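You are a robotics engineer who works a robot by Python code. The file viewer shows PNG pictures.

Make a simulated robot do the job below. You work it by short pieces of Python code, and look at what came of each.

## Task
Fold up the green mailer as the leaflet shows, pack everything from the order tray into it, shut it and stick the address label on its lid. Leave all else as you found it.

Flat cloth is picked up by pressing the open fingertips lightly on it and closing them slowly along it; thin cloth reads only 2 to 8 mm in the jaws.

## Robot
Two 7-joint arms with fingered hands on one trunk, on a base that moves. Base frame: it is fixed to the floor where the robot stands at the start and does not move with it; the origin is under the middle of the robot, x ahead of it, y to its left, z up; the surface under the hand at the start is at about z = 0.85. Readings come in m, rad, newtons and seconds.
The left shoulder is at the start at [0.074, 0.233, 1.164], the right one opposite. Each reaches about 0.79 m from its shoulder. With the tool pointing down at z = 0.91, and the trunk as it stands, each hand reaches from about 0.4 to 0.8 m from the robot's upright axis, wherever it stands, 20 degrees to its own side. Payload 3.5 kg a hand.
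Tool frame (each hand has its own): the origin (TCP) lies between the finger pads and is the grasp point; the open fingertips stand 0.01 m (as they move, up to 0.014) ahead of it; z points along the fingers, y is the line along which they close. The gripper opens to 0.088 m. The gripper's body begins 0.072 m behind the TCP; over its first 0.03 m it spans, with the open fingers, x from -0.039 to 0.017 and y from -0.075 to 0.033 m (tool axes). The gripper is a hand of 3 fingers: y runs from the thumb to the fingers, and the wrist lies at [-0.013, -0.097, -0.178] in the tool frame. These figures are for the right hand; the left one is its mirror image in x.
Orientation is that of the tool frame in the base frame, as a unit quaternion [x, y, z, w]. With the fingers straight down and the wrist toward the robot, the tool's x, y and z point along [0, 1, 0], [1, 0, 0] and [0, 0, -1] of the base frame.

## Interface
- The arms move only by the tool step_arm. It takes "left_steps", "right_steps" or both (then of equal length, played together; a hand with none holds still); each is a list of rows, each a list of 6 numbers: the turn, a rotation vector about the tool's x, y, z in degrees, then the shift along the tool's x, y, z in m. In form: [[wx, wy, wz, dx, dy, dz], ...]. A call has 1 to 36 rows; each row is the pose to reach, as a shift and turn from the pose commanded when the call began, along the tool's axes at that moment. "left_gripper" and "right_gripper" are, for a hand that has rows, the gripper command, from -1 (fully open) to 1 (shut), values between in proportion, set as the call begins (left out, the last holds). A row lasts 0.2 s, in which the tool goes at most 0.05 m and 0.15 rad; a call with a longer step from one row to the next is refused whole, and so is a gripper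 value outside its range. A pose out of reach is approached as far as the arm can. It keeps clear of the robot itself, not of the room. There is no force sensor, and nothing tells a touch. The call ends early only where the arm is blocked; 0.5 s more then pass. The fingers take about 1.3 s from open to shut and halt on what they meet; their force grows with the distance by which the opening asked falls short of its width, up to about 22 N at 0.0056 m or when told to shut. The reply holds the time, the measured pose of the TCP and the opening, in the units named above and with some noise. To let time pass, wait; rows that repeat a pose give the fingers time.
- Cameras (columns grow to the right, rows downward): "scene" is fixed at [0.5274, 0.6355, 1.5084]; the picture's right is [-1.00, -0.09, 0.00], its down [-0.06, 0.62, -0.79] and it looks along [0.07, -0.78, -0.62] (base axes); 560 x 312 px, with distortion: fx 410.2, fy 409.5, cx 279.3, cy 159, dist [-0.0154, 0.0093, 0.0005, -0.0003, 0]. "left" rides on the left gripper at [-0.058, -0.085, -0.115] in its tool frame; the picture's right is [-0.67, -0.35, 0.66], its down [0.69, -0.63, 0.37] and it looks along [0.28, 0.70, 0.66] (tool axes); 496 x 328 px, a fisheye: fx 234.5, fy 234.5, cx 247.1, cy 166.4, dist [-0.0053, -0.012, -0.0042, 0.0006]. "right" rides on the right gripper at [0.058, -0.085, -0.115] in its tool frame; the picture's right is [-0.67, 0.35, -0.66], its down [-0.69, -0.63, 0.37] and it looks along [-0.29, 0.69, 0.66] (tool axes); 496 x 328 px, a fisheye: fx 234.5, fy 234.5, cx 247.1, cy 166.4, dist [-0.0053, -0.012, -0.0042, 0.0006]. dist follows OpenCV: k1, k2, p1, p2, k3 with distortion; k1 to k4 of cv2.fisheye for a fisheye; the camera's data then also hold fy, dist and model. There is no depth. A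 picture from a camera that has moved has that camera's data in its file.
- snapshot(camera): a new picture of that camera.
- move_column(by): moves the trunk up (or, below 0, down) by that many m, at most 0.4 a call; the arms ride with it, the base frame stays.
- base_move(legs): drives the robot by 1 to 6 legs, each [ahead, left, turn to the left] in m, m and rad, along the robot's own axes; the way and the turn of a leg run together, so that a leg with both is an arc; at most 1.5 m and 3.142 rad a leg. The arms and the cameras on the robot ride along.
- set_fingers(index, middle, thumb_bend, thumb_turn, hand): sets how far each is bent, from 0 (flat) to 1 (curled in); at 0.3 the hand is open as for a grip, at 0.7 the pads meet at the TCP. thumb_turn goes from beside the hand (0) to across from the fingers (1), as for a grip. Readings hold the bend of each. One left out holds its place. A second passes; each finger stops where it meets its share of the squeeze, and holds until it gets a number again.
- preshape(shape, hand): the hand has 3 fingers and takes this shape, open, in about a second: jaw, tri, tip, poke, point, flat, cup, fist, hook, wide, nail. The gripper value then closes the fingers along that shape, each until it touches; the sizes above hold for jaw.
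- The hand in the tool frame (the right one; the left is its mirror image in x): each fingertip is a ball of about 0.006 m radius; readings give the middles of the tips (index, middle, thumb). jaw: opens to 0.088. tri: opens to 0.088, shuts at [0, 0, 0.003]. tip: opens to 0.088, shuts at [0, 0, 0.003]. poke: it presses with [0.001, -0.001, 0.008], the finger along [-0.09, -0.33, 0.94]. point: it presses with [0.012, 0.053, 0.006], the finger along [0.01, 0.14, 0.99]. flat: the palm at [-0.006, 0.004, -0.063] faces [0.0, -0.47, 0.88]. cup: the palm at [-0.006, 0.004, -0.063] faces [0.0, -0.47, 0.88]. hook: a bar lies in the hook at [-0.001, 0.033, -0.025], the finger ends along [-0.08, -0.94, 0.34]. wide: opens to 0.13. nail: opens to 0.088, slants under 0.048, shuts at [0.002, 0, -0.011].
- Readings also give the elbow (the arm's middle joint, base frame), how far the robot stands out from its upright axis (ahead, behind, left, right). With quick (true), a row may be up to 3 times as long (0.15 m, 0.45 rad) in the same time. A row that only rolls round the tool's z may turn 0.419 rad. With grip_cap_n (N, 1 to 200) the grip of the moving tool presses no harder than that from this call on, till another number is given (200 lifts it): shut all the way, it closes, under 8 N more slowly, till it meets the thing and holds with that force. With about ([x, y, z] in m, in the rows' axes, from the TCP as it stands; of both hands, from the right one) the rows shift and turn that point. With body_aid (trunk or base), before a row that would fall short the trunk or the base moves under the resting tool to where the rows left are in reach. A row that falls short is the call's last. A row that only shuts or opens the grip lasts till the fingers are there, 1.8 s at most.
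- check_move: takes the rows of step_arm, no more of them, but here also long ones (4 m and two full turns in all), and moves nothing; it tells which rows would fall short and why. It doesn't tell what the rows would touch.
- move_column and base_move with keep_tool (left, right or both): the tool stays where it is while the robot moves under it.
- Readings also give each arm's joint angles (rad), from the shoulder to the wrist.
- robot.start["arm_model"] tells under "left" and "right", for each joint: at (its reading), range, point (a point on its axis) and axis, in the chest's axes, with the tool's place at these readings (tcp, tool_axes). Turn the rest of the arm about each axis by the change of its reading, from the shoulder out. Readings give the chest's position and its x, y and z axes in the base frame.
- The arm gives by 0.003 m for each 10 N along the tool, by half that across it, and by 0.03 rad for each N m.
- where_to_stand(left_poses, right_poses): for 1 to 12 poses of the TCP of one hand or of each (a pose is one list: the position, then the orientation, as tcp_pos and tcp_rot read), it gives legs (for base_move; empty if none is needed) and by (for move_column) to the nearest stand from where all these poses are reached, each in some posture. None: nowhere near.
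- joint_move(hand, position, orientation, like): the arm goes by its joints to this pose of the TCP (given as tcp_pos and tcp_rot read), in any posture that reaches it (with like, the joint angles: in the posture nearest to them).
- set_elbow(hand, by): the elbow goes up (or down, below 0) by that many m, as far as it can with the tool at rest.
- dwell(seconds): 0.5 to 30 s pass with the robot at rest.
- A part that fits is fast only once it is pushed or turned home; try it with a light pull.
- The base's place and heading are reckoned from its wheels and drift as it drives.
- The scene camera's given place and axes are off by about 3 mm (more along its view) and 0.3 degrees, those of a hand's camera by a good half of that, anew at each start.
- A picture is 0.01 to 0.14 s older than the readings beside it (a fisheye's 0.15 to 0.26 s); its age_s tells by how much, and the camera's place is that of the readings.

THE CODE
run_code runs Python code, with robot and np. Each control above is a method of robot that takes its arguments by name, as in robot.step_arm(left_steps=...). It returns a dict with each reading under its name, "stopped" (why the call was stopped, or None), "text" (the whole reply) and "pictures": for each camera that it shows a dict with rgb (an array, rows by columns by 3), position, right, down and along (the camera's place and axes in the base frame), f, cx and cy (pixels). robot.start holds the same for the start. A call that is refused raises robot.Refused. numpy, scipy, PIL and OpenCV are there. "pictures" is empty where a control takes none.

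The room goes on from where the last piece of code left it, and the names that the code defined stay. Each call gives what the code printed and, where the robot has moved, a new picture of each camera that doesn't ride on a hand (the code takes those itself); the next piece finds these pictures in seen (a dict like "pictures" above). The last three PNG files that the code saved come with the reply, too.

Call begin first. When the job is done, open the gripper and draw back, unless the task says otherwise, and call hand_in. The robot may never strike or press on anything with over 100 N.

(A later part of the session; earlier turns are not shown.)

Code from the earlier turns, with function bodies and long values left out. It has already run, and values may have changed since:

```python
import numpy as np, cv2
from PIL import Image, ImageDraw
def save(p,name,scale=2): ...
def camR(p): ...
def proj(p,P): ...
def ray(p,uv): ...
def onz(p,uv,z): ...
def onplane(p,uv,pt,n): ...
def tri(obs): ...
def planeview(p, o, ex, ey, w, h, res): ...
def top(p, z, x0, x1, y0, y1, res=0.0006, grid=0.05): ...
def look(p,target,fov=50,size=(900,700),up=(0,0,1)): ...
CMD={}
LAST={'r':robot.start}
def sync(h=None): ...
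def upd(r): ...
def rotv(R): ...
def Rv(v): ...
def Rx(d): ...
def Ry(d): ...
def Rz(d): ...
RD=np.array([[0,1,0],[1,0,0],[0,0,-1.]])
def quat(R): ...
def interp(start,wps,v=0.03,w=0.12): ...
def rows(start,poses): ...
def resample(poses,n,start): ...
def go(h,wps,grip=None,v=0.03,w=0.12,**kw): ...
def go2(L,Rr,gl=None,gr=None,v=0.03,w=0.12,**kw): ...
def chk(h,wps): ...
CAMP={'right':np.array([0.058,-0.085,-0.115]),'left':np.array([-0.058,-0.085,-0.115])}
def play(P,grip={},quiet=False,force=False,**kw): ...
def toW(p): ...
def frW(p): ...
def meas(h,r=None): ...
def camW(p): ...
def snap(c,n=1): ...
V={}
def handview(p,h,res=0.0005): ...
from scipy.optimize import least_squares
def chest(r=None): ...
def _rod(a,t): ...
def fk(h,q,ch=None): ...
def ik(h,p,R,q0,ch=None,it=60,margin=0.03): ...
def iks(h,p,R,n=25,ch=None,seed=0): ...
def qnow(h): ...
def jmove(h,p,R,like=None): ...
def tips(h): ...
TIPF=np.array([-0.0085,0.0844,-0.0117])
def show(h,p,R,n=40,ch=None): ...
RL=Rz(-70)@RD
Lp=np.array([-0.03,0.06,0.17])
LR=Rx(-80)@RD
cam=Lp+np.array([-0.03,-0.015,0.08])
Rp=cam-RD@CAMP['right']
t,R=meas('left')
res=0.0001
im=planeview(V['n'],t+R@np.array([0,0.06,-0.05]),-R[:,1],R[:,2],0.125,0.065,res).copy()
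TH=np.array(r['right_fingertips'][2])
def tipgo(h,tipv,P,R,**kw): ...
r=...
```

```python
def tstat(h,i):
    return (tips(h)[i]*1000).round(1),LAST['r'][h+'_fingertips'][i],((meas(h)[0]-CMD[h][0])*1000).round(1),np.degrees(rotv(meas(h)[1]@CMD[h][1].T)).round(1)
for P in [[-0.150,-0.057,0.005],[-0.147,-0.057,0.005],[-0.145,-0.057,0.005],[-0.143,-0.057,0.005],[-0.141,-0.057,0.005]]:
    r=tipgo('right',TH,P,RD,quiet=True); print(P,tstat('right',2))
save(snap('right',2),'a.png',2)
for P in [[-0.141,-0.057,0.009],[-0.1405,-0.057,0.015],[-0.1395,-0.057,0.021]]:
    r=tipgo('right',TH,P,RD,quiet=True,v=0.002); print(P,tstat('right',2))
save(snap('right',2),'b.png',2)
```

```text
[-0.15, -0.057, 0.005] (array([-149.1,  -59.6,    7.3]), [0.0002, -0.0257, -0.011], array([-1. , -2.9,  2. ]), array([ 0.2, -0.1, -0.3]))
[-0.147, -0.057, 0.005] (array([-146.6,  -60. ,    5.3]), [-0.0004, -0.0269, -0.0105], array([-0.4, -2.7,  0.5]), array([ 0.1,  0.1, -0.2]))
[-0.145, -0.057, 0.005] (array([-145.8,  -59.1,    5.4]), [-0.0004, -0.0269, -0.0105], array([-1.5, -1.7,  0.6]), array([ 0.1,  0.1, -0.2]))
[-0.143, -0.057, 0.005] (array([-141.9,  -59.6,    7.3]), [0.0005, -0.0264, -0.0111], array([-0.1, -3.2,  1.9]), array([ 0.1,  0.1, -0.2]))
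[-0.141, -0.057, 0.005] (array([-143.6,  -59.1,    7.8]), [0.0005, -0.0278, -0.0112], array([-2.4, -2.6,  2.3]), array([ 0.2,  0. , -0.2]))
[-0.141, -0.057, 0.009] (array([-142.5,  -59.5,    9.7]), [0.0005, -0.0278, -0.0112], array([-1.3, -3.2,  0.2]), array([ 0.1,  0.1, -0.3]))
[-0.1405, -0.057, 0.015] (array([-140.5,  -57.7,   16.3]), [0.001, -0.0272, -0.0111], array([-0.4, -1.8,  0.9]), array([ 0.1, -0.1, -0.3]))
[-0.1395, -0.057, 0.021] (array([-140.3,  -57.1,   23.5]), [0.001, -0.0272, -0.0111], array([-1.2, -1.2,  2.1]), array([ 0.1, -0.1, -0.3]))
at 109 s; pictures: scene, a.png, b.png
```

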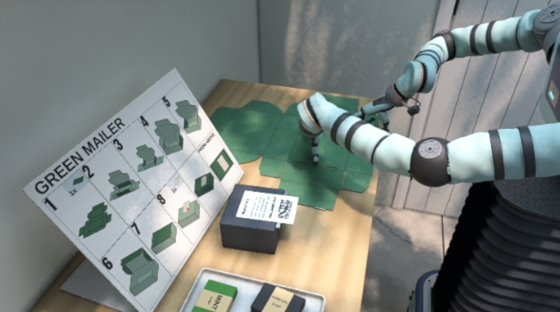

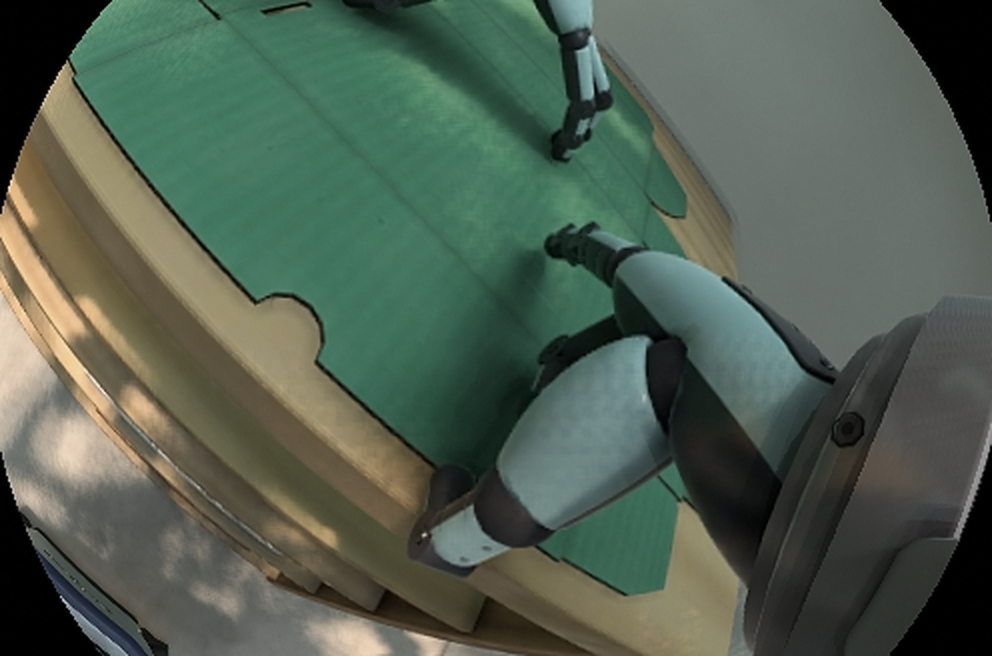

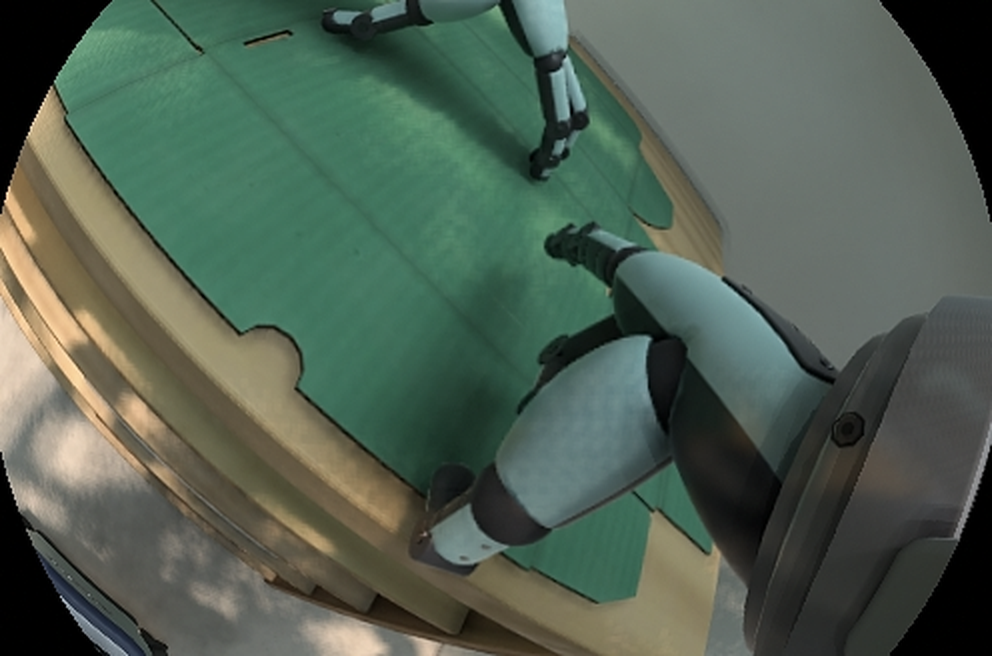

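```python
save(top(snap('right',2),0.002,-0.2,0.1,-0.2,0.2,0.0004,0.02),'c.png',1)
go('left',(np.array([0.03,0.04,-0.008]),RL))
tipgo('right',TH,[-0.149,-0.057,0.016],RD,quiet=True)
for P in [[-0.149,-0.057,0.004],[-0.143,-0.057,0.004],[-0.140,-0.057,0.004],[-0.138,-0.057,0.004],[-0.136,-0.057,0.004]]:
    r=tipgo('right',TH,P,RD,quiet=True); print(P,tstat('right',2))
save(snap('right',2),'a.png',2)
for P in [[-0.136,-0.057,0.008],[-0.136,-0.057,0.012],[-0.135,-0.057,0.018]]:
    r=tipgo('right',TH,P,RD,quiet=True,v=0.002); print(P,tstat('right',2))
save(snap('right',2),'b.png',2)
```

```text
left at [ 0.031  0.039 -0.004] err mm [ 0.9 -1.3  3.5] deg [-1.  -0.4  0.1] w 0.1296
[-0.149, -0.057, 0.004] (array([-149.9,  -56.8,    7. ]), [0.001, -0.0272, -0.0111], array([-1.3, -1. ,  2.6]), array([ 0.1, -0.1, -0.3]))
[-0.143, -0.057, 0.004] (array([-144.5,  -57.6,    8.6]), [0.001, -0.0272, -0.0111], array([-1.9, -1.7,  4.2]), array([ 0.1,  0.1, -0.2]))
[-0.14, -0.057, 0.004] (array([-142.1,  -58. ,    7. ]), [0.0001, -0.0277, -0.0111], array([-2. , -1.2,  2.6]), array([ 0.1,  0.1, -0.2]))
[-0.138, -0.057, 0.004] (array([-141. ,  -58.5,    7.8]), [0.0001, -0.0277, -0.0111], array([-2.9, -1.6,  3.4]), array([ 0.2,  0. , -0.2]))
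[-0.136, -0.057, 0.004] (array([-138.4,  -59.1,    7.6]), [0.0001, -0.0277, -0.0111], array([-2.3, -2.3,  3.2]), array([ 0.1,  0.1, -0.2]))
[-0.136, -0.057, 0.008] (array([-137. ,  -58.5,   10.3]), [0.0001, -0.0277, -0.0111], array([-0.9, -1.6,  1.9]), array([ 0.1, -0.1, -0.2]))
[-0.136, -0.057, 0.012] (array([-136.4,  -59. ,   14.7]), [0.0012, -0.027, -0.0114], array([-1. , -3.3,  2. ]), array([ 0.1, -0.1, -0.3]))
[-0.135, -0.057, 0.018] (array([-134.9,  -57.6,   20.1]), [0.0012, -0.027, -0.0114], array([-0.5, -1.9,  1.4]), array([ 0.1, -0.1, -0.3]))
at 117 s; pictures: scene, c.png, a.png, b.png
```

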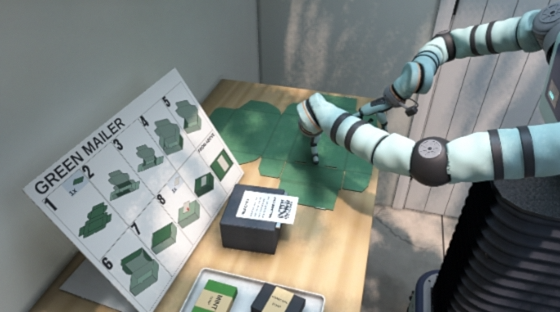

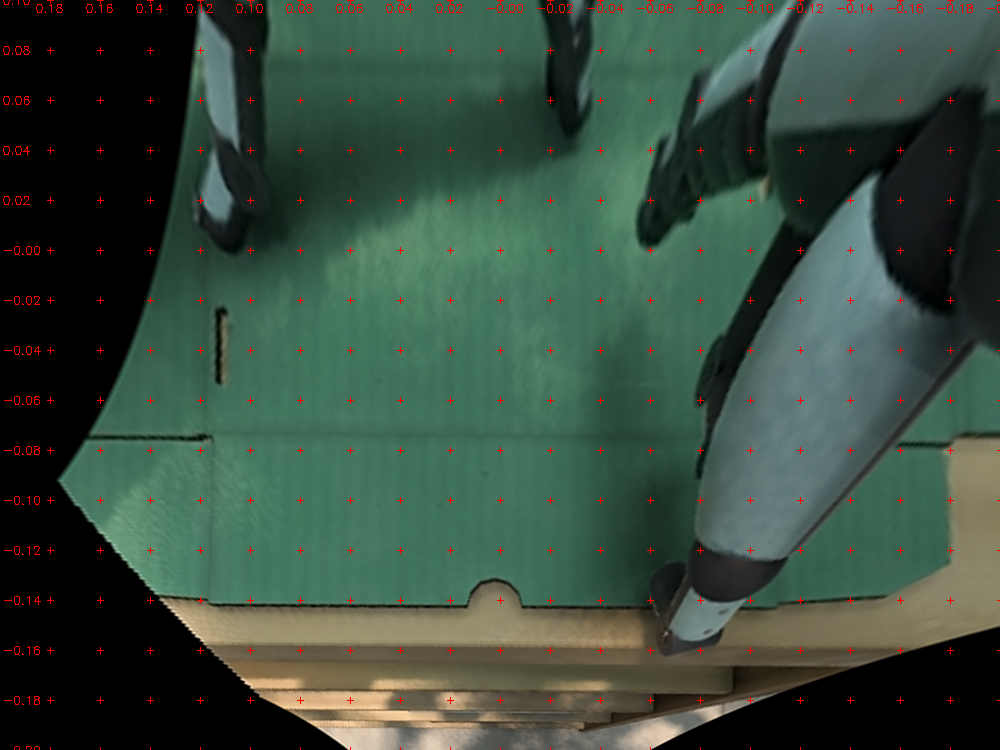

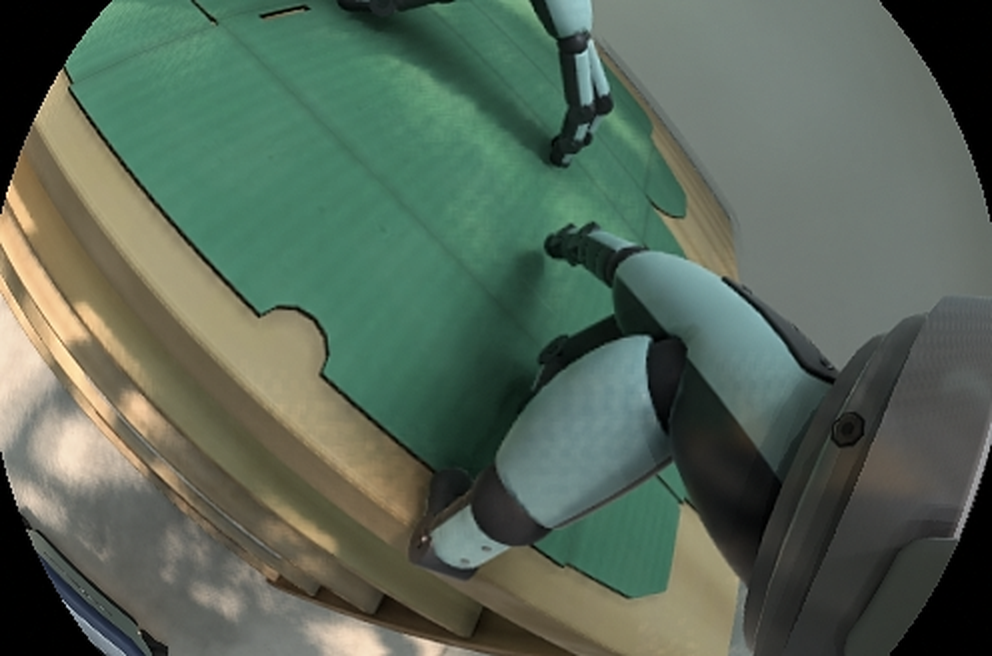

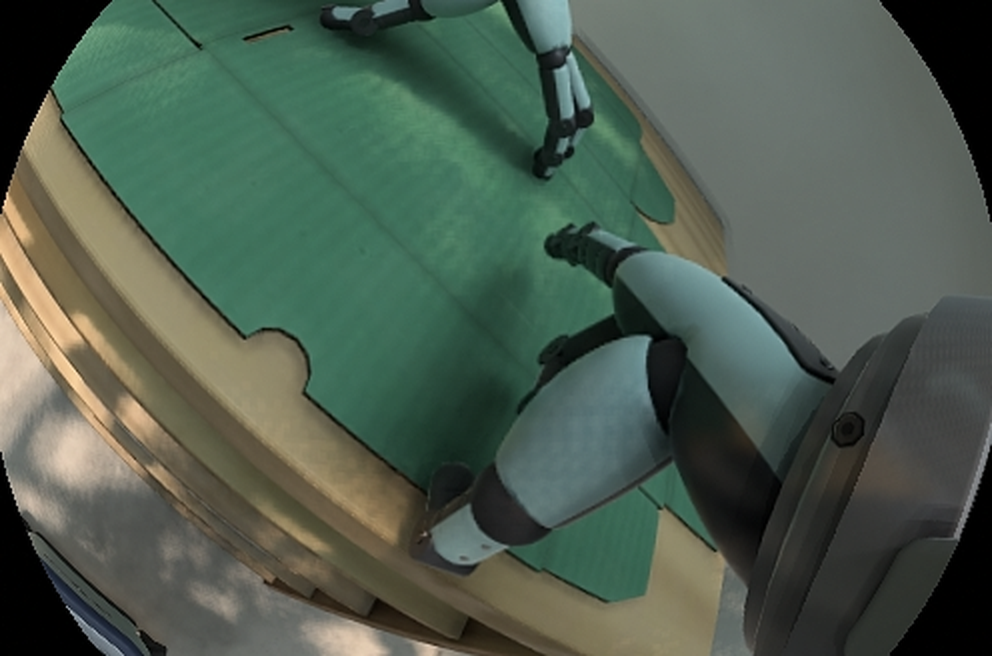

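```python
go2((np.array([0.03,0.06,0.06]),RL),(np.array([-0.11,-0.1,0.08]),RD))
upd(robot.preshape(shape='nail',hand='left')); upd(robot.preshape(shape='nail',hand='right'))
RP=Ry(7)@RD
go2((np.array([0.06,0.235,0.06]),Rz(-10)@RP),(np.array([0.06,-0.225,0.06]),Rz(10)@RP),0.1,0.1)
upd(robot.dwell(seconds=1)); sync()
print(tips('left'),tips('right'))
a=snap('right',2);b=snap('left',2)
save(top(a,0.002,-0.2,0.25,-0.32,0.1,0.0005,0.02),'a.png',1); save(top(b,0.002,-0.2,0.25,-0.1,0.35,0.0005,0.02),'b.png',1)
```

```text
left at [0.032 0.059 0.06 ] err mm [ 1.5 -1.5  0.5] deg [-0.1  0.1 -0.1] w 0.1299
right at [-0.111 -0.101  0.081] err mm [-1.1 -0.9  1.4] deg [ 0.2 -0.1 -0.2] w 0.0935
left at [0.059 0.233 0.061] err mm [-0.6 -1.6  0.7] deg [-0.1 -0.3  0.1] w 0.0402
right at [ 0.062 -0.227  0.059] err mm [ 2.4 -2.3 -1. ] deg [ 0.1  0.2 -0.3] w 0.0401
[[0.086 0.228 0.069]
 [0.062 0.241 0.1  ]
 [0.035 0.237 0.076]] [[ 0.088 -0.223  0.067]
 [ 0.065 -0.235  0.099]
 [ 0.038 -0.232  0.073]]
at 124 s; pictures: scene, a.png, b.png
```

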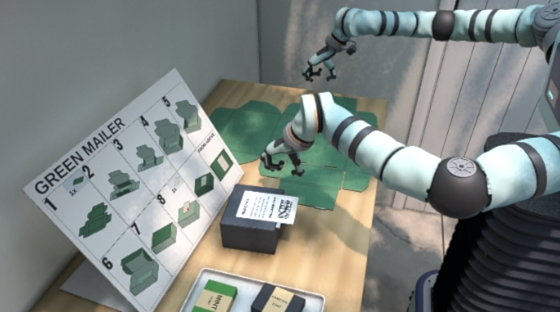

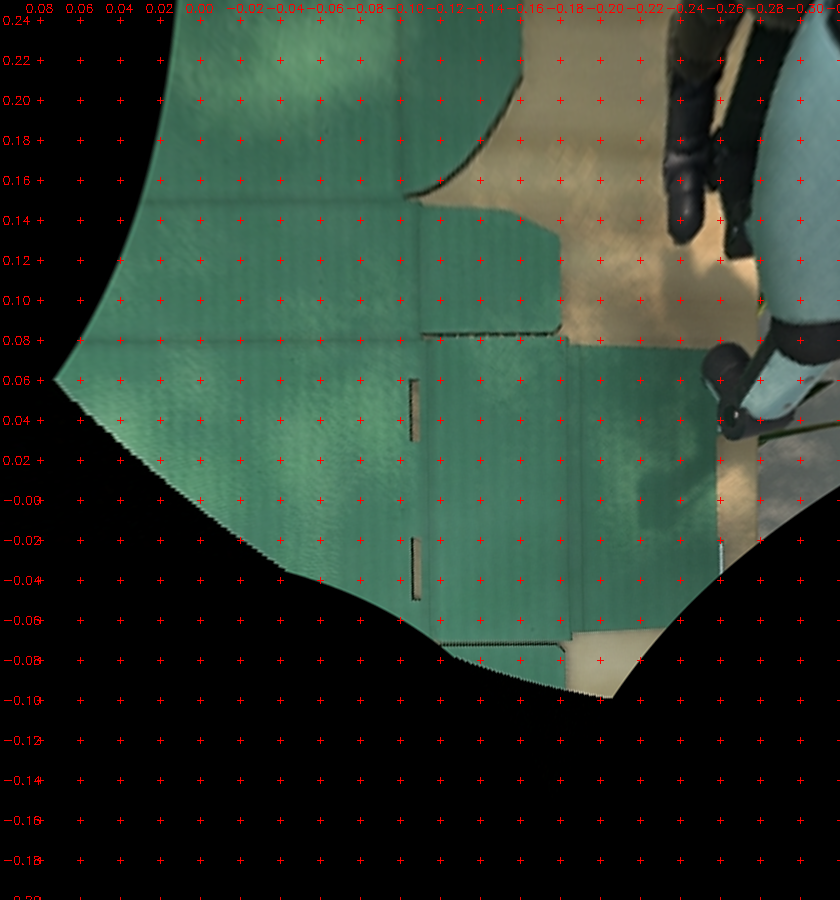

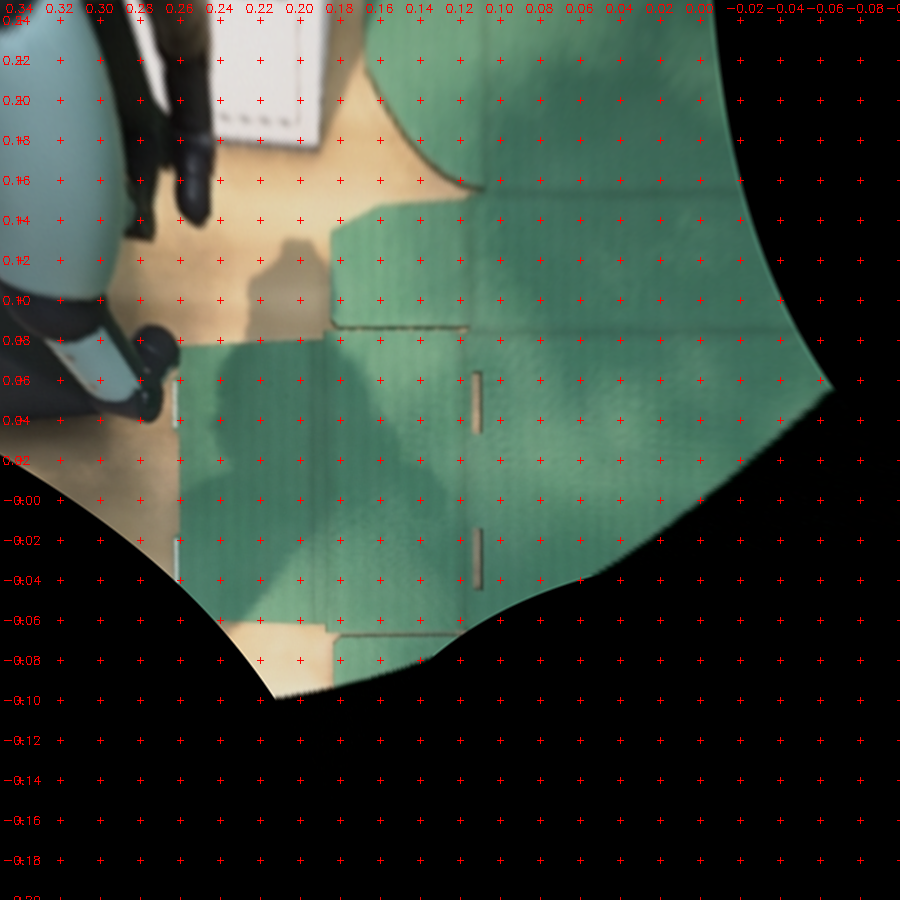

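```python
IL=np.array(LAST['r']['left_fingertips'][0]); IR=np.array(LAST['r']['right_fingertips'][0])
RLp=Rz(-10)@RP; RRp=Rz(10)@RP
def both(x,z,**kw): return go2((np.array([x,0.228,z])-RLp@IL,RLp),(np.array([x,-0.223,z])-RRp@IR,RRp),**kw)
both(0.092,0.015); both(0.092,0.0055,v=0.004)
print(tstat('left',0),tstat('right',0))
both(0.036,0.0055,v=0.005)
print(tstat('left',0),tstat('right',0))
both(0.042,0.06)
a=snap('right',2);b=snap('left',2)
save(top(a,0.002,-0.2,0.25,-0.32,0.1,0.0005,0.02),'a.png',1); save(top(b,0.002,-0.2,0.25,-0.1,0.35,0.0005,0.02),'b.png',1)
```

```text
left at [0.065 0.233 0.007] err mm [ 0.2  0.5 -0.3] deg [ 0.3  0.3 -0.1] w 0.0402
right at [ 0.065 -0.231  0.009] err mm [-1.1 -3.3  2.3] deg [-0.4 -0.1  0.2] w 0.0401
left at [ 0.067  0.233 -0.002] err mm [ 1.6 -0.1  0.6] deg [ 0.2  0.3 -0.1] w 0.0402
right at [ 0.064 -0.228 -0.001] err mm [-2.7  0.   1.5] deg [-0.4 -0.1  0.2] w 0.0401
(array([ 92.4, 227.6,   5.2]), [-0.0006, 0.0252, -0.0103], array([ 1.6, -0.1,  0.6]), array([ 0.2,  0.3, -0.1])) (array([  89.3, -222.8,    7. ]), [0.0003, 0.0247, -0.0113], array([-2.7,  0. ,  1.5]), array([-0.4, -0.1,  0.2]))
left at [ 0.012  0.232 -0.002] err mm [ 2.6 -1.   0.5] deg [0.3 0.1 0. ] w 0.0399
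right at [ 0.01  -0.229 -0.   ] err mm [-0.6 -0.9  2.6] deg [-0.4 -0.3  0.2] w 0.0401
(array([ 37.4, 226.8,   5.2]), [-0.0006, 0.0252, -0.0103], array([ 2.6, -1. ,  0.5]), array([0.3, 0.1, 0. ])) (array([  36.2, -223.3,    7.6]), [0.0006, 0.0257, -0.0108], array([-0.6, -0.9,  2.6]), array([-0.4, -0.3,  0.2]))
left at [0.018 0.233 0.055] err mm [2.9 0.1 2.8] deg [ 0.3  0.2 -0.1] w 0.0402
right at [ 0.015 -0.227  0.054] err mm [-1.1  0.5  2.6] deg [-0.3 -0.1  0.2] w 0.0398
at 130 s; pictures: scene, a.png, b.png
```

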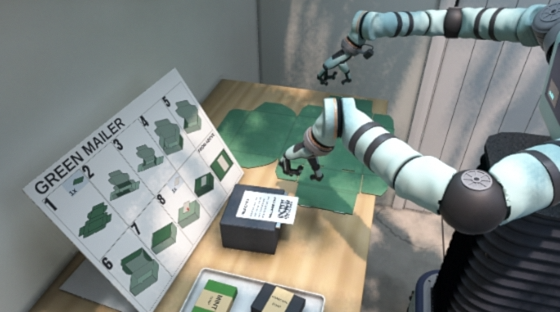

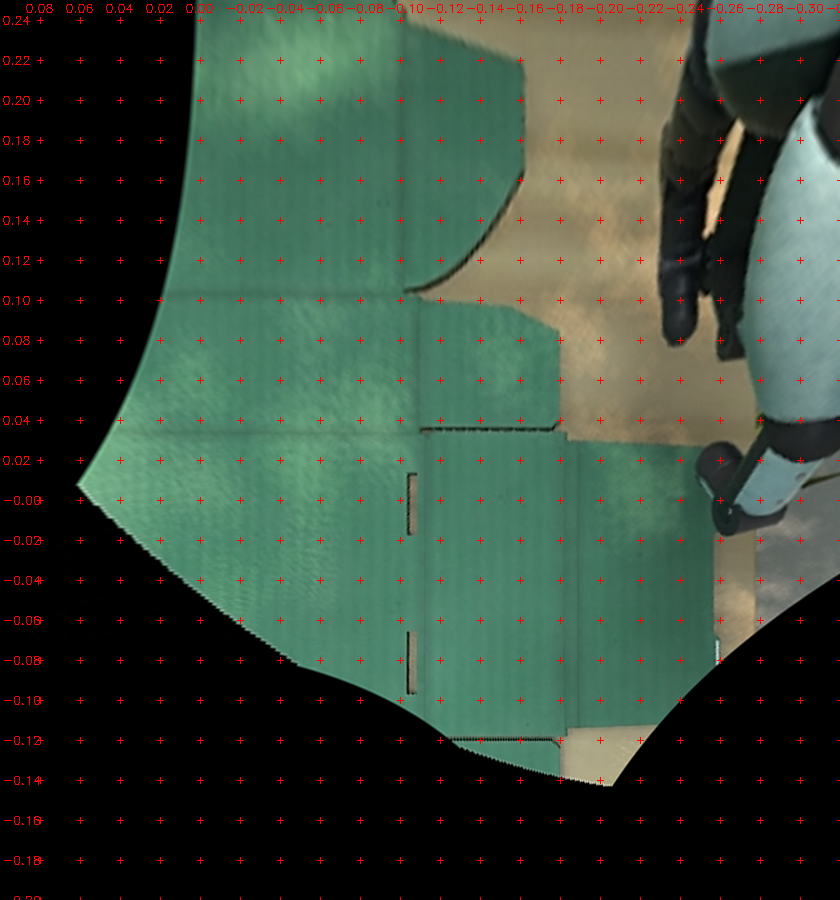

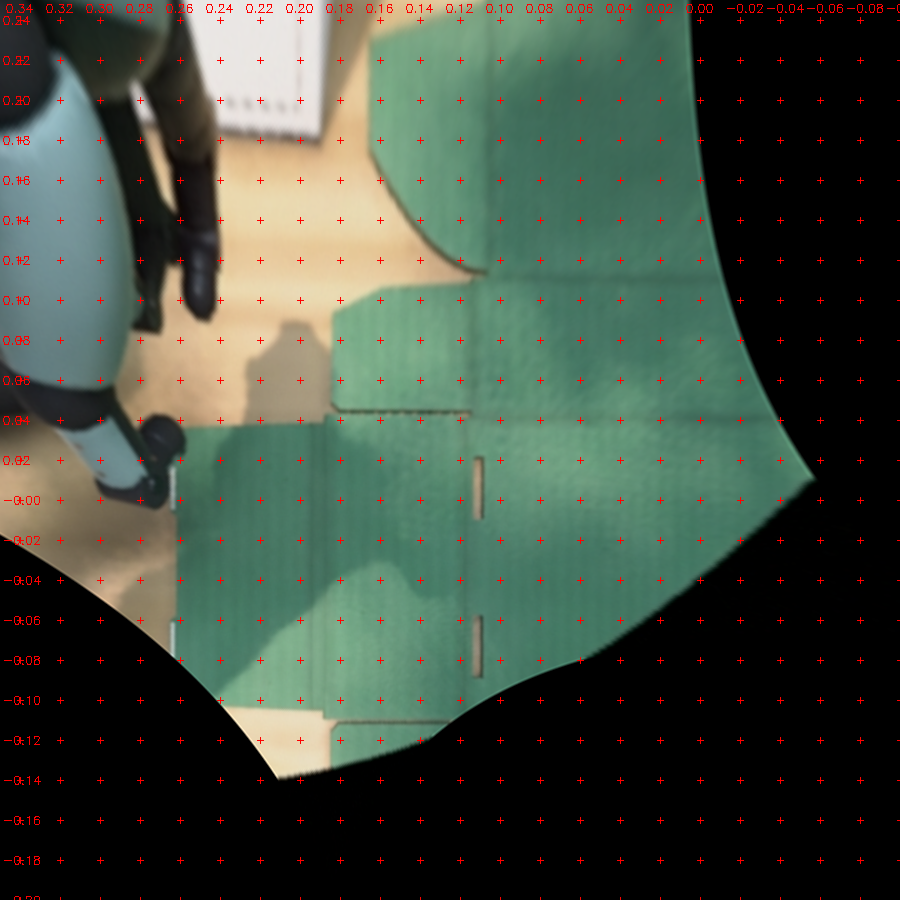

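```python
upd(robot.preshape(shape='wide',hand='left')); upd(robot.preshape(shape='flat',hand='right')); sync()
RF=Rz(25)@Ry(-15)@RD
go2([(np.array([-0.01,0.12,0.08]),Rz(-50)@RD),(np.array([-0.008,0.03,0.04]),RL)],[(np.array([-0.1,-0.15,0.09])-RF@TIPF,RF),(np.array([-0.21,-0.05,0.05])-RF@TIPF,RF)])
upd(robot.dwell(seconds=0.5)); sync()
go('left',(np.array([-0.008,0.03,-0.008]),RL),v=0.015)
TIPF=np.array(LAST['r']['right_fingertips'][1]); print(TIPF)
tipgo('right',TIPF,[-0.21,-0.05,-0.022],RF)
tipgo('right',TIPF,[-0.175,-0.05,-0.022],RF,v=0.015)
save(snap('right'),'a.png',2)
def arcF(th,hx=-0.115,r=0.056,off=0.008,y=-0.05):
    t=np.radians(th); return np.array([hx-r*np.cos(t)-off*np.sin(t),y,0.001+r*np.sin(t)-off*np.cos(t)])
go('right',[(arcF(t)-RF@TIPF,RF) for t in range(0,46,5)],v=0.008)
save(snap('right'),'b.png',2)
```

```text
Traceback (most recent call last):
  File "code27", line 4, in <module>
    go2([(np.array([-0.01,0.12,0.08]),Rz(-50)@RD),(np.array([-0.008,0.03,0.04]),RL)],[(np.array([-0.1,-0.15,0.09])-RF@TIPF,RF),(np.array([-0.21,-0.05,0.05])-RF@TIPF,RF)])
    ~~~^^^^^^^^^^^^^^^^^^^^^^^^^^^^^^^^^^^^^^^^^^^^^^^^^^^^^^^^^^^^^^^^^^^^^^^^^^^^^^^^^^^^^^^^^^^^^^^^^^^^^^^^^^^^^^^^^^^^^^^^^^^^^^^^^^^^^^^^^^^^^^^^^^^^^^^^^^^^^^^^^^^
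  File "code6", line 14, in play
    raise RuntimeError('CHECK: '+t)
RuntimeError: CHECK: right hand would fall short: row 9, 10, 11, 12, 13 (row 9: joint 4 at its end (1 is at the shoulder); short by 0.008 m and 0.0 rad; the last pose is in reach with the trunk moved by 0.05 m; with body_aid the robot looks for a place from which the rows are in reach)
left fingertips at the last pose, as now bent (base frame): [[0.495, -0.329, 0.901], [0.508, -0.327, 0.9], [0.474, -0.191, 0.901]]
right fingertips at the last pose, as now bent (base frame): [[0.261, -0.29, 0.905], [0.274, -0.305, 0.902], [0.214, -0.27, 0.914]]
at 131 s; pictures: scene
```

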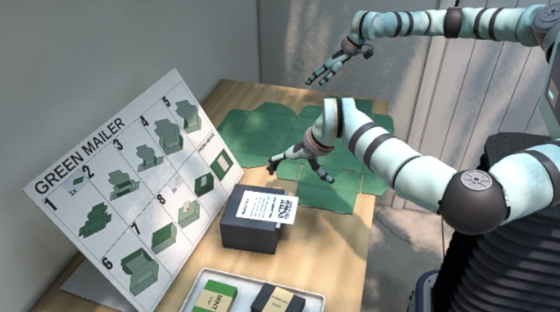

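```python
def arcF(th,hx=-0.115,r=0.056,off=0.008,y=-0.05):
    t=np.radians(th); return np.array([hx-r*np.cos(t)-off*np.sin(t),y,0.001+r*np.sin(t)-off*np.cos(t)])
RF=Rz(48)@Ry(-18)@RD
go2([(np.array([-0.01,0.12,0.08]),Rz(-50)@RD),(np.array([-0.008,0.03,0.04]),RL)],[(np.array([-0.1,-0.15,0.09])-RF@TIPF,RF),(np.array([-0.205,-0.05,0.04])-RF@TIPF,RF)])
upd(robot.dwell(seconds=0.5)); sync()
go('left',(np.array([-0.008,0.03,-0.008]),RL),v=0.015)
TIPF=np.array(LAST['r']['right_fingertips'][1]); print(TIPF)
tipgo('right',TIPF,[-0.205,-0.05,-0.024],RF)
tipgo('right',TIPF,[-0.173,-0.05,-0.024],RF,v=0.015)
print(tips('right'))
save(snap('right'),'a.png',2)
go('right',[(arcF(t)-RF@TIPF,RF) for t in range(0,46,5)],v=0.008)
save(snap('right'),'b.png',2)
```

```text
left at [-0.007  0.03   0.04 ] err mm [1.4 0.2 0. ] deg [ 0.   0.4 -0. ] w 0.1292
right at [-0.263 -0.104  0.003] err mm [-0.3 -3.   0.5] deg [ 0.  -0.   0.1] w 0.0805
left at [-0.011  0.029 -0.005] err mm [-2.6 -1.4  2.7] deg [-0.6 -0.5  0.2] w 0.1294
[-0.009  0.089 -0.016]
right at [-0.267 -0.1   -0.067] err mm [-1.3  3.3 -0.8] deg [ 0.  -0.   0.1] w 0.0805
right at [-0.235 -0.102 -0.067] err mm [-2.   1.9 -1. ] deg [ 0.  -0.   0.1] w 0.0805
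[[-0.196 -0.043 -0.022]
 [-0.175 -0.048 -0.025]
 [-0.238 -0.055 -0.015]]
right at [-0.223 -0.102 -0.011] err mm [-2.4  1.5 -3.4] deg [-0.1 -0.1  0.2] w 0.0805
at 142 s; pictures: scene, a.png, b.png
```

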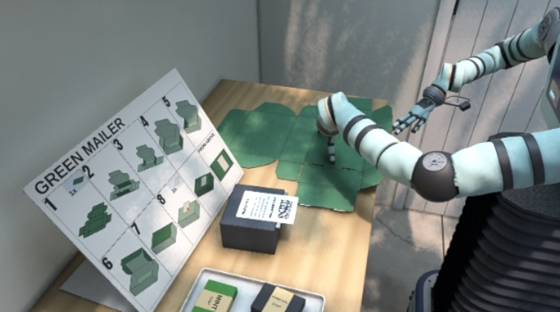

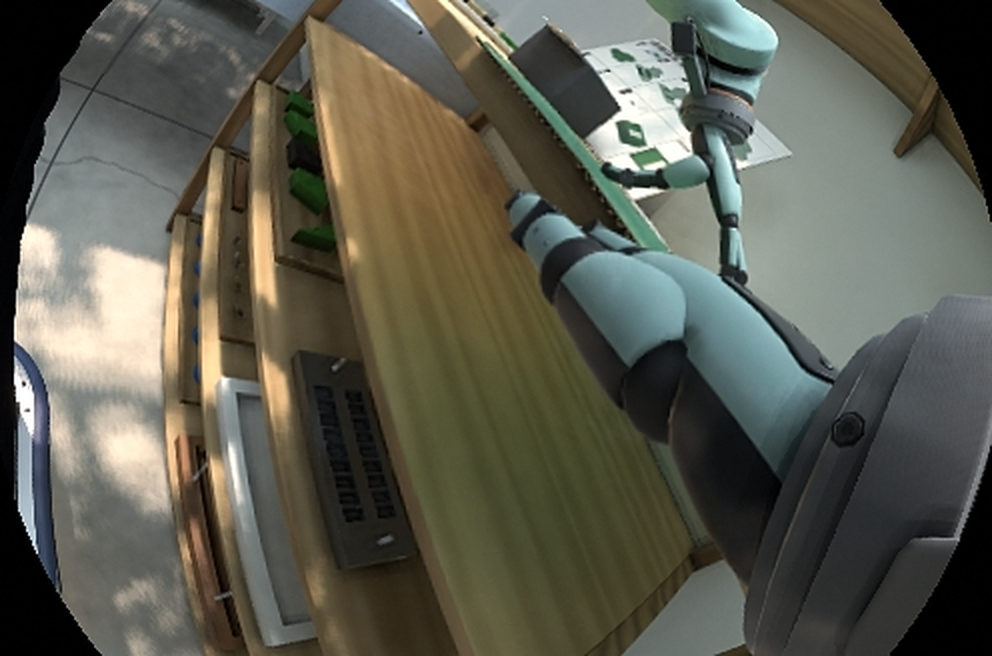

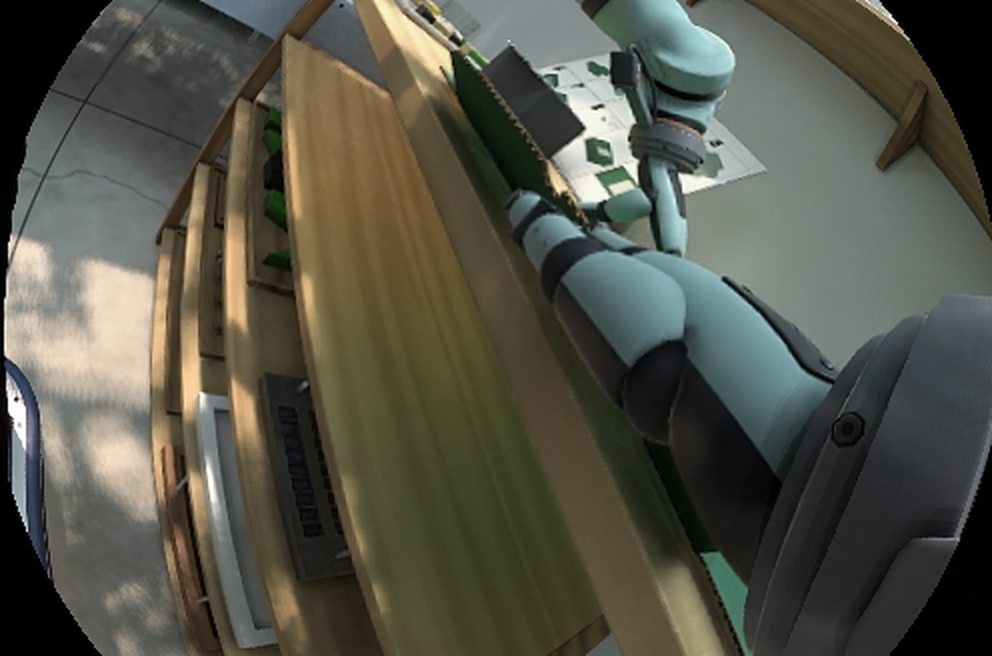

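```python
src4=r'''
BOX=dict(x=-0.04,y=0.002,yaw=0.0,F=0,B=0,L=0,T=0,WL=0,WR=0,FL=0,FR=0,BL=0,BR=0,SL=0,SR=0,PL=0,PR=0,IL=0,IR=0,z=0.001,roll=0,pitch=0)
DX=0.0758; DY=0.116; HW=0.0695; EY=0.1135; LY=0.1055; LD=0.146; SW=0.071; SP=0.006; IW=0.068
def HT(R=np.eye(3),t=(0,0,0)):
    T=np.eye(4); T[:3,:3]=R; T[:3,3]=t; return T
def frames(b):
    # each child frame: x = away from its hinge, y = along hinge, z = inside face normal
    T0=HT(Rz(b['yaw'])@Ry(b['pitch'])@Rx(b['roll']),(b['x'],b['y'],b['z'])); Fm={'0':T0}
    def ch(par,x,y,ang,fold): return Fm[par]@HT(Rz(ang)@Ry(-fold),(x,y,0))
    Fm['F']=ch('0',-DX,0,180,b['F']); Fm['B']=ch('0',DX,0,0,b['B'])
    Fm['L']=ch('B',HW,0,0,b['L']); Fm['T']=ch('L',LD,0,0,b['T'])
    Fm['WL']=ch('L',0,LY,90,b['WL']); Fm['WR']=ch('L',0,-LY,-90,b['WR'])
    Fm['FL']=ch('F',0,-EY,-90,b['FL']); Fm['FR']=ch('F',0,EY,90,b['FR'])
    Fm['BL']=ch('B',0,EY,90,b['BL']); Fm['BR']=ch('B',0,-EY,-90,b['BR'])
    for s,k in (('L',1),('R',-1)):
        Fm['S'+s]=ch('0',0,k*DY,90*k,b['S'+s]); Fm['P'+s]=ch('S'+s,SW,0,0,b['P'+s]); Fm['I'+s]=ch('P'+s,SP,0,0,b['I'+s])
    return Fm
def _rect(l,w,w2=None): w2=w2 or w; return [(0,-w),(l,-w2),(l,w2),(0,w)]
_ear=[(0,0.003),(0.067,0.003),(0.070,0.006),(0.070,0.051),(0.043,0.065),(0,0.067)]
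_wing=[(0,0.002),(0.015,0.006),(0.032,0.02),(0.048,0.039),(0.061,0.062),(0.061,0.116),(0,0.138)]
_m=lambda P:[(a,-b) for a,b in P]
POLY={'0':[(-DX,-DY),(DX,-DY),(DX,DY),(-DX,DY)],'F':[(0,-EY),(HW,-EY),(HW,-0.01),(HW-0.01,0),(HW,0.01),(HW,EY),(0,EY)],'B':_rect(HW,EY),'L':_rect(LD,LY),
 'T':[(0,-0.101),(0.048,-0.101),(0.06,-0.096),(0.064,-0.085),(0.064,0.085),(0.06,0.096),(0.048,0.101),(0,0.101)],
 'WL':_m(_wing),'WR':_wing,'FL':_ear,'FR':_m(_ear),'BL':_m(_ear),'BR':_ear,
 'SL':_rect(SW,0.0762),'SR':_rect(SW,0.0762),'PL':_rect(SP,0.0725),'PR':_rect(SP,0.0725),'IL':_rect(IW,0.0725,0.0698),'IR':_rect(IW,0.0725,0.0698)}
def pt(name,a,c,n=0,b=None): return (frames(b or BOX)[name]@np.array([a,c,n,1]))[:3]
def overlay(p,b=None,scale=2,only=None,col=(255,40,40)):
    b=b or BOX; Fm=frames(b)
    im=np.ascontiguousarray(np.array(Image.fromarray(p['rgb']).resize((int(p['rgb'].shape[1]*scale),int(p['rgb'].shape[0]*scale)),Image.LANCZOS)))
    for k,P in POLY.items():
        if only and k not in only: continue
        P=np.array(P); 
        for a,c in zip(P,np.roll(P,-1,0)):
            n=max(2,int(np.linalg.norm(a-c)/0.005)); L=np.linspace(a,c,n); X=(Fm[k]@np.c_[L,np.zeros(n),np.ones(n)].T).T[:,:3]
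            uv=(proj(p,X)+0.5)*scale-0.5
            for u in uv:
                if u[0]>-1000 and abs(u[0])<1e4 and abs(u[1])<1e4: cv2.circle(im,(int(round(u[0])),int(round(u[1]))),1,col,-1)
    return im
def px(u,v,scale=2): return ((u+0.5)/scale-0.5,(v+0.5)/scale-0.5)
def fit(obs,keys,b=None,apply=True):
    # obs: (pic, panel, (a,c), (u,v))
    b=b if b is not None else BOX
    sc=np.array([0.001 if k in 'xyz' else 1 for k in keys])
    def res(x):
        bb=dict(b); bb.update(zip(keys,x*sc)); Fm=frames(bb); out=[]
        for p,k,ac,uv in obs: out+=list(proj(p,(Fm[k]@np.array([ac[0],ac[1],0,1]))[:3])[0]-np.array(uv))
        return np.array(out)
    s=least_squares(res,np.array([b[k] for k in keys],float)/sc); d=dict(zip(keys,[round(float(v),4) for v in s.x*sc])); print(d,'res',s.fun.round(1))
    if apply: b.update(d)
    return d
'''
open('h4.py','w').write(src4); exec(src4)
go('right',[(arcF(t)-RF@TIPF,RF) for t in range(50,91,5)],v=0.008)
BOX['F']=90
a=snap('left',2); save(overlay(a),'a.png',1)
go('right',(arcF(90)+[-0.04,0,0.0]-RF@TIPF,RF),v=0.008)
upd(robot.dwell(seconds=1))
b=snap('left',2); save(overlay(b),'b.png',1)
c=snap('scene',2); save(overlay(c,scale=3),'c.png',1)
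```

```text
right at [-0.186 -0.101  0.015] err mm [-3.1  2.5  0.3] deg [-0.1 -0.   0.4] w 0.0805
right at [-0.223 -0.101  0.014] err mm [-0.1  2.6 -0.4] deg [-0.  -0.1  0. ] w 0.0805
at 147 s; pictures: scene, a.png, b.png, c.png
```

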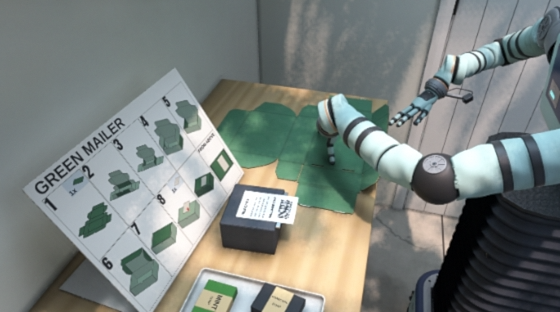

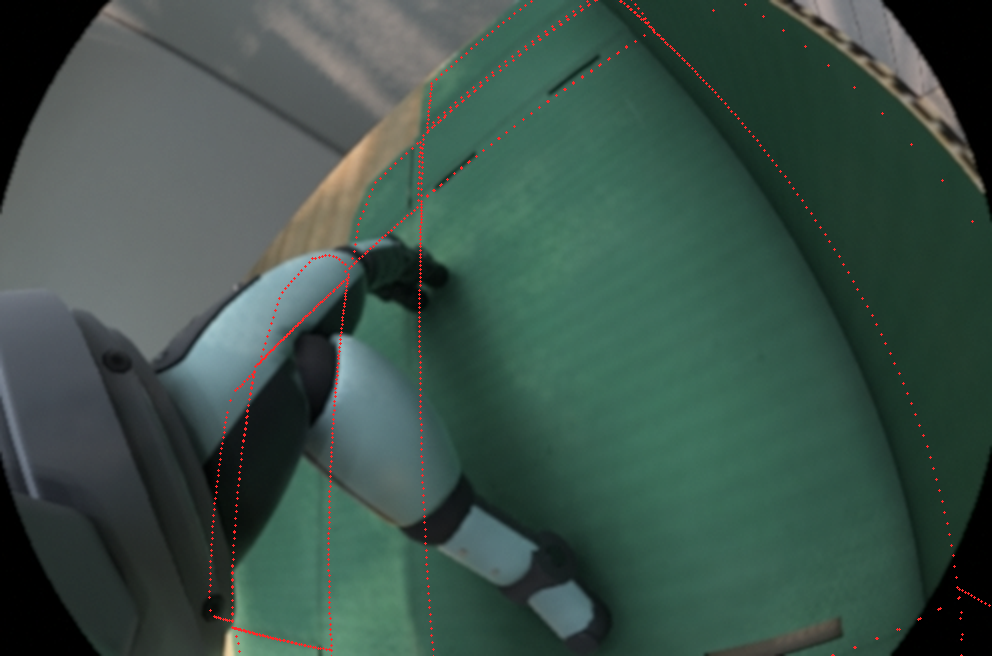

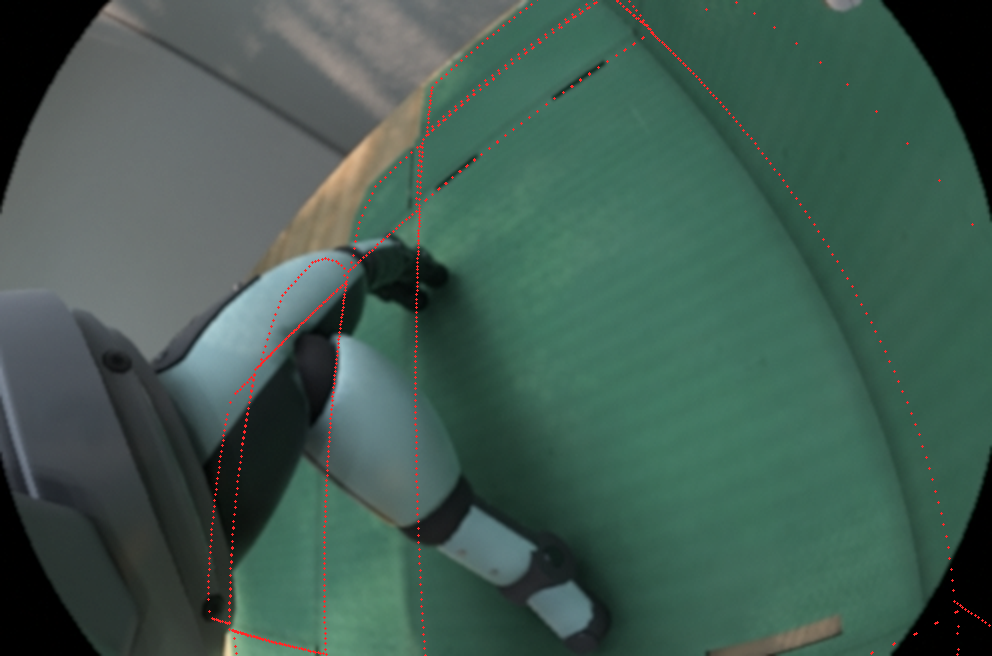

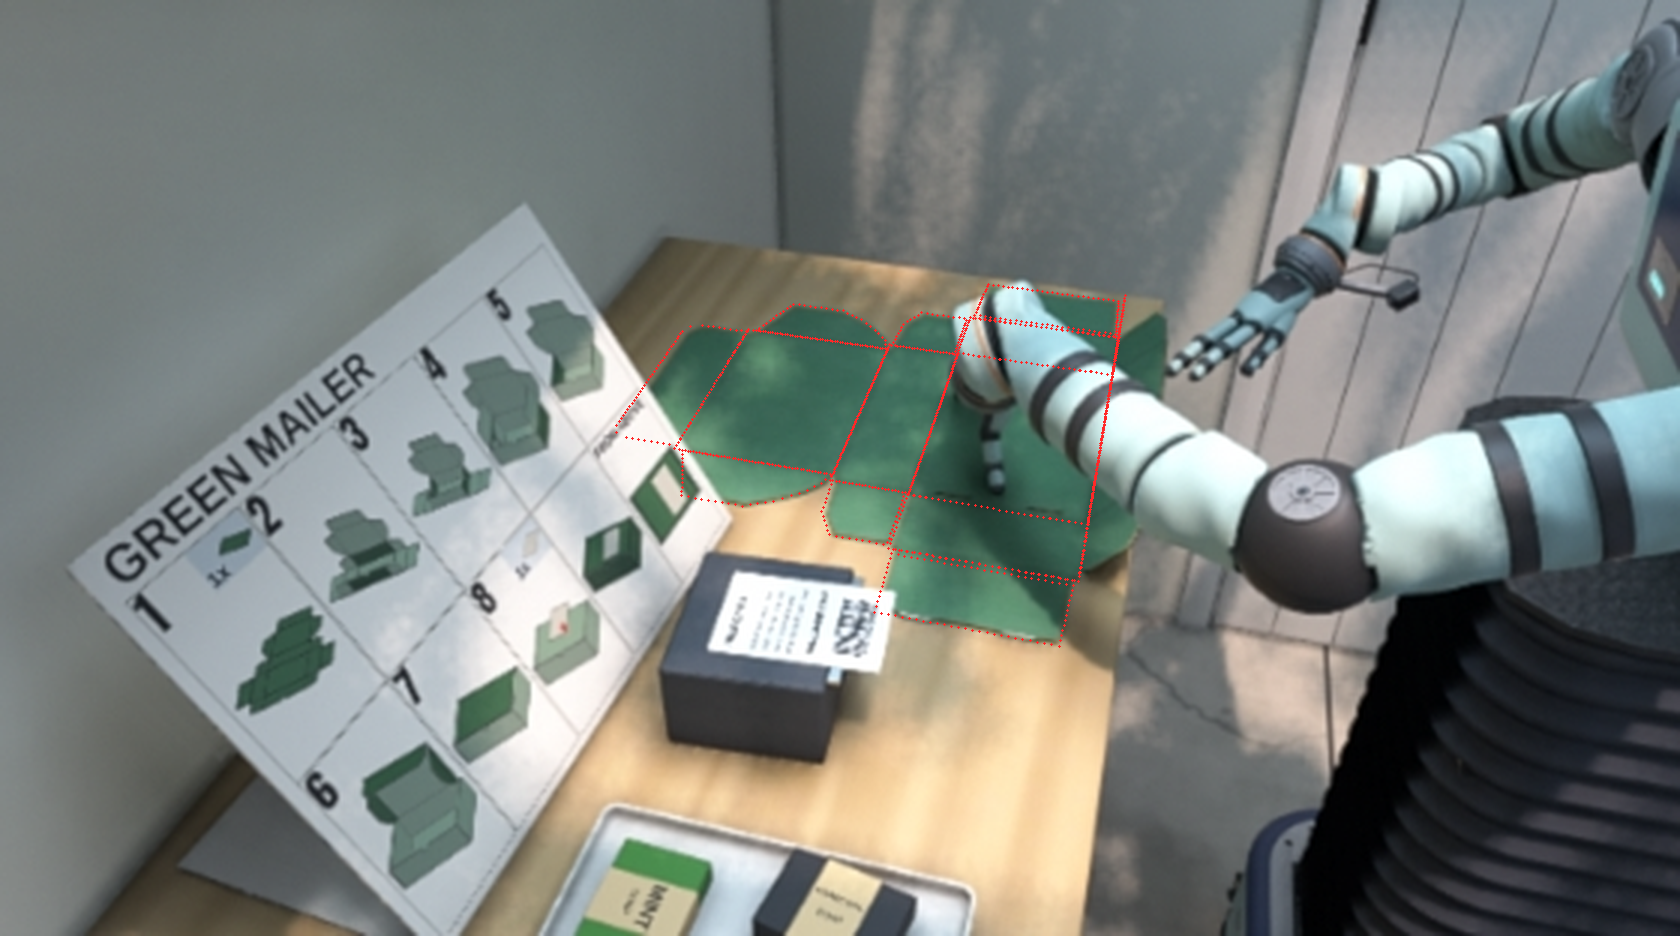

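```python
def multi(p,key,vals,only,scale=3,crop=None,b=None):
    cols=[(255,0,0),(255,255,0),(0,255,255),(255,0,255),(255,255,255)]
    q=dict(p); im=None
    base=overlay(p,scale=scale,only=['none'])
    im=base.copy()
    for v,cc in zip(vals,cols):
        bb=dict(b or BOX); bb[key]=v; o=overlay(p,bb,scale,only,cc); m=(o!=base).any(2); im[m]=o[m]
    if crop: im=im[int(crop[1]*scale):int(crop[3]*scale),int(crop[0]*scale):int(crop[2]*scale)]
    return im
save(multi(c,'F',[40,50,60,70],['F','FL','FR'],7,(330,85,420,225)),'a.png',1)
d=snap('right',2); save(multi(d,'F',[40,50,60,70],['F','FL','FR'],2),'b.png',1)
```

```text
at 147 s; pictures: a.png, b.png
```

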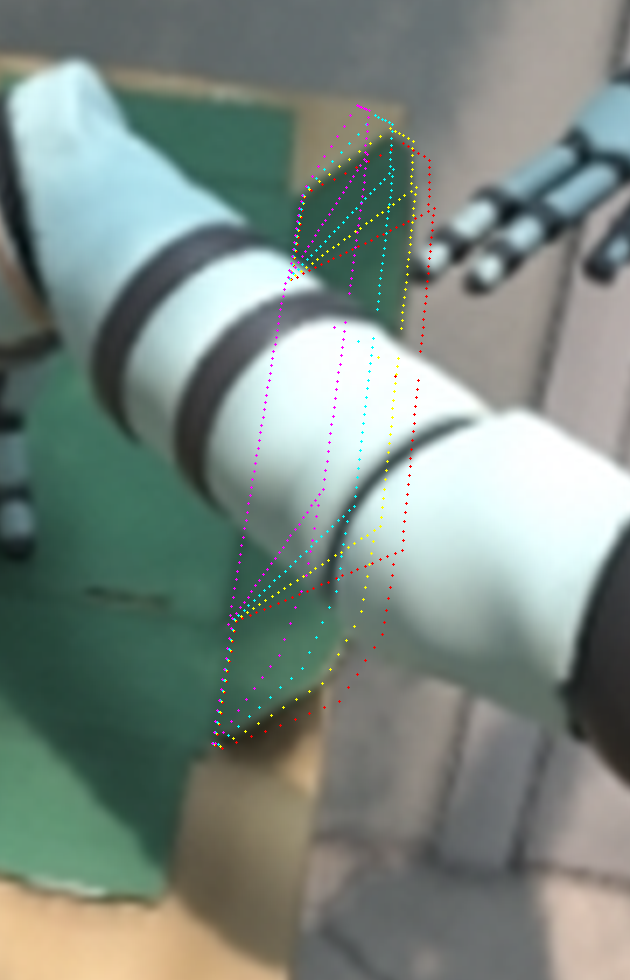

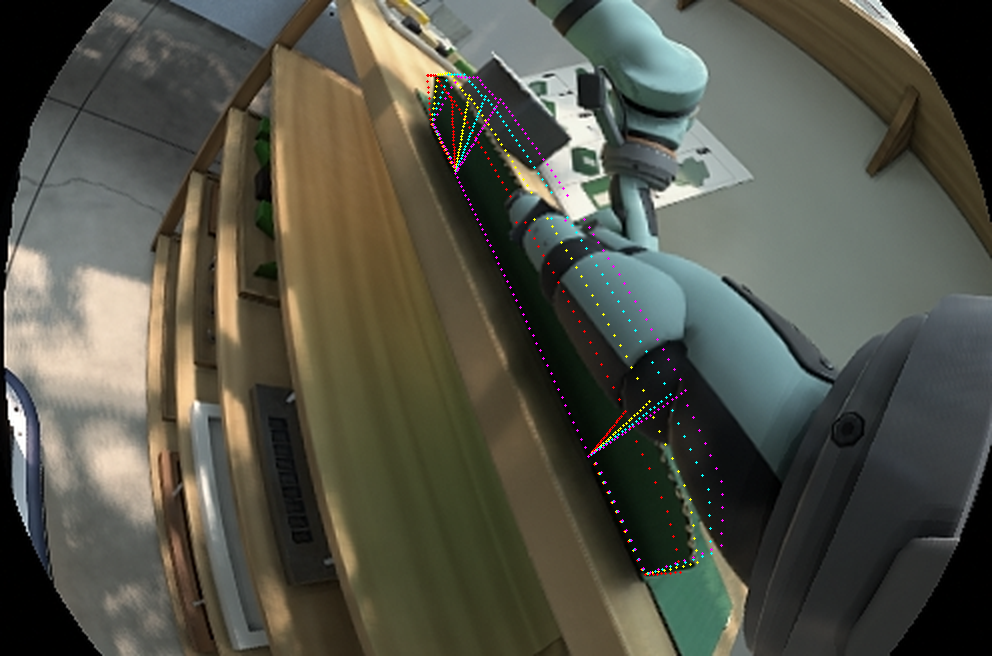

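```python
BOX['x']=-0.037
def pushF(th,t0=60,hx=-0.113):
    go('right',[(arcF(t,hx)-RF@TIPF,RF) for t in list(range(t0,th,6))+[th]],v=0.008)
    a=snap('scene',2); print('tip',tips('right')[1])
    go('right',[(arcF(t,hx)-RF@TIPF,RF) for t in range(th,69,-8)]+[(arcF(75,hx)+[-0.025,0,0]-RF@TIPF,RF)],v=0.012,quiet=True)
    upd(robot.dwell(seconds=0.5)); return a,snap('scene',2)
a,b=pushF(125)
save(np.hstack([multi(a,'F',[110,120,130],['F','FL','FR'],7,(330,85,420,225)),multi(b,'F',[60,70,80,90],['F','FL','FR'],7,(330,85,420,225))]),'a.png',1)
save(multi(snap('left',2),'F',[60,70,80,90],['0','F','FL','FR'],2),'b.png',1)
```

```text
right at [-0.149 -0.1    0.015] err mm [-1.5  3.6  6.1] deg [ 1.5 -1.8  0.3] w 0.0805
tip [-0.087 -0.048  0.07 ]
at 154 s; pictures: scene, a.png, b.png
```

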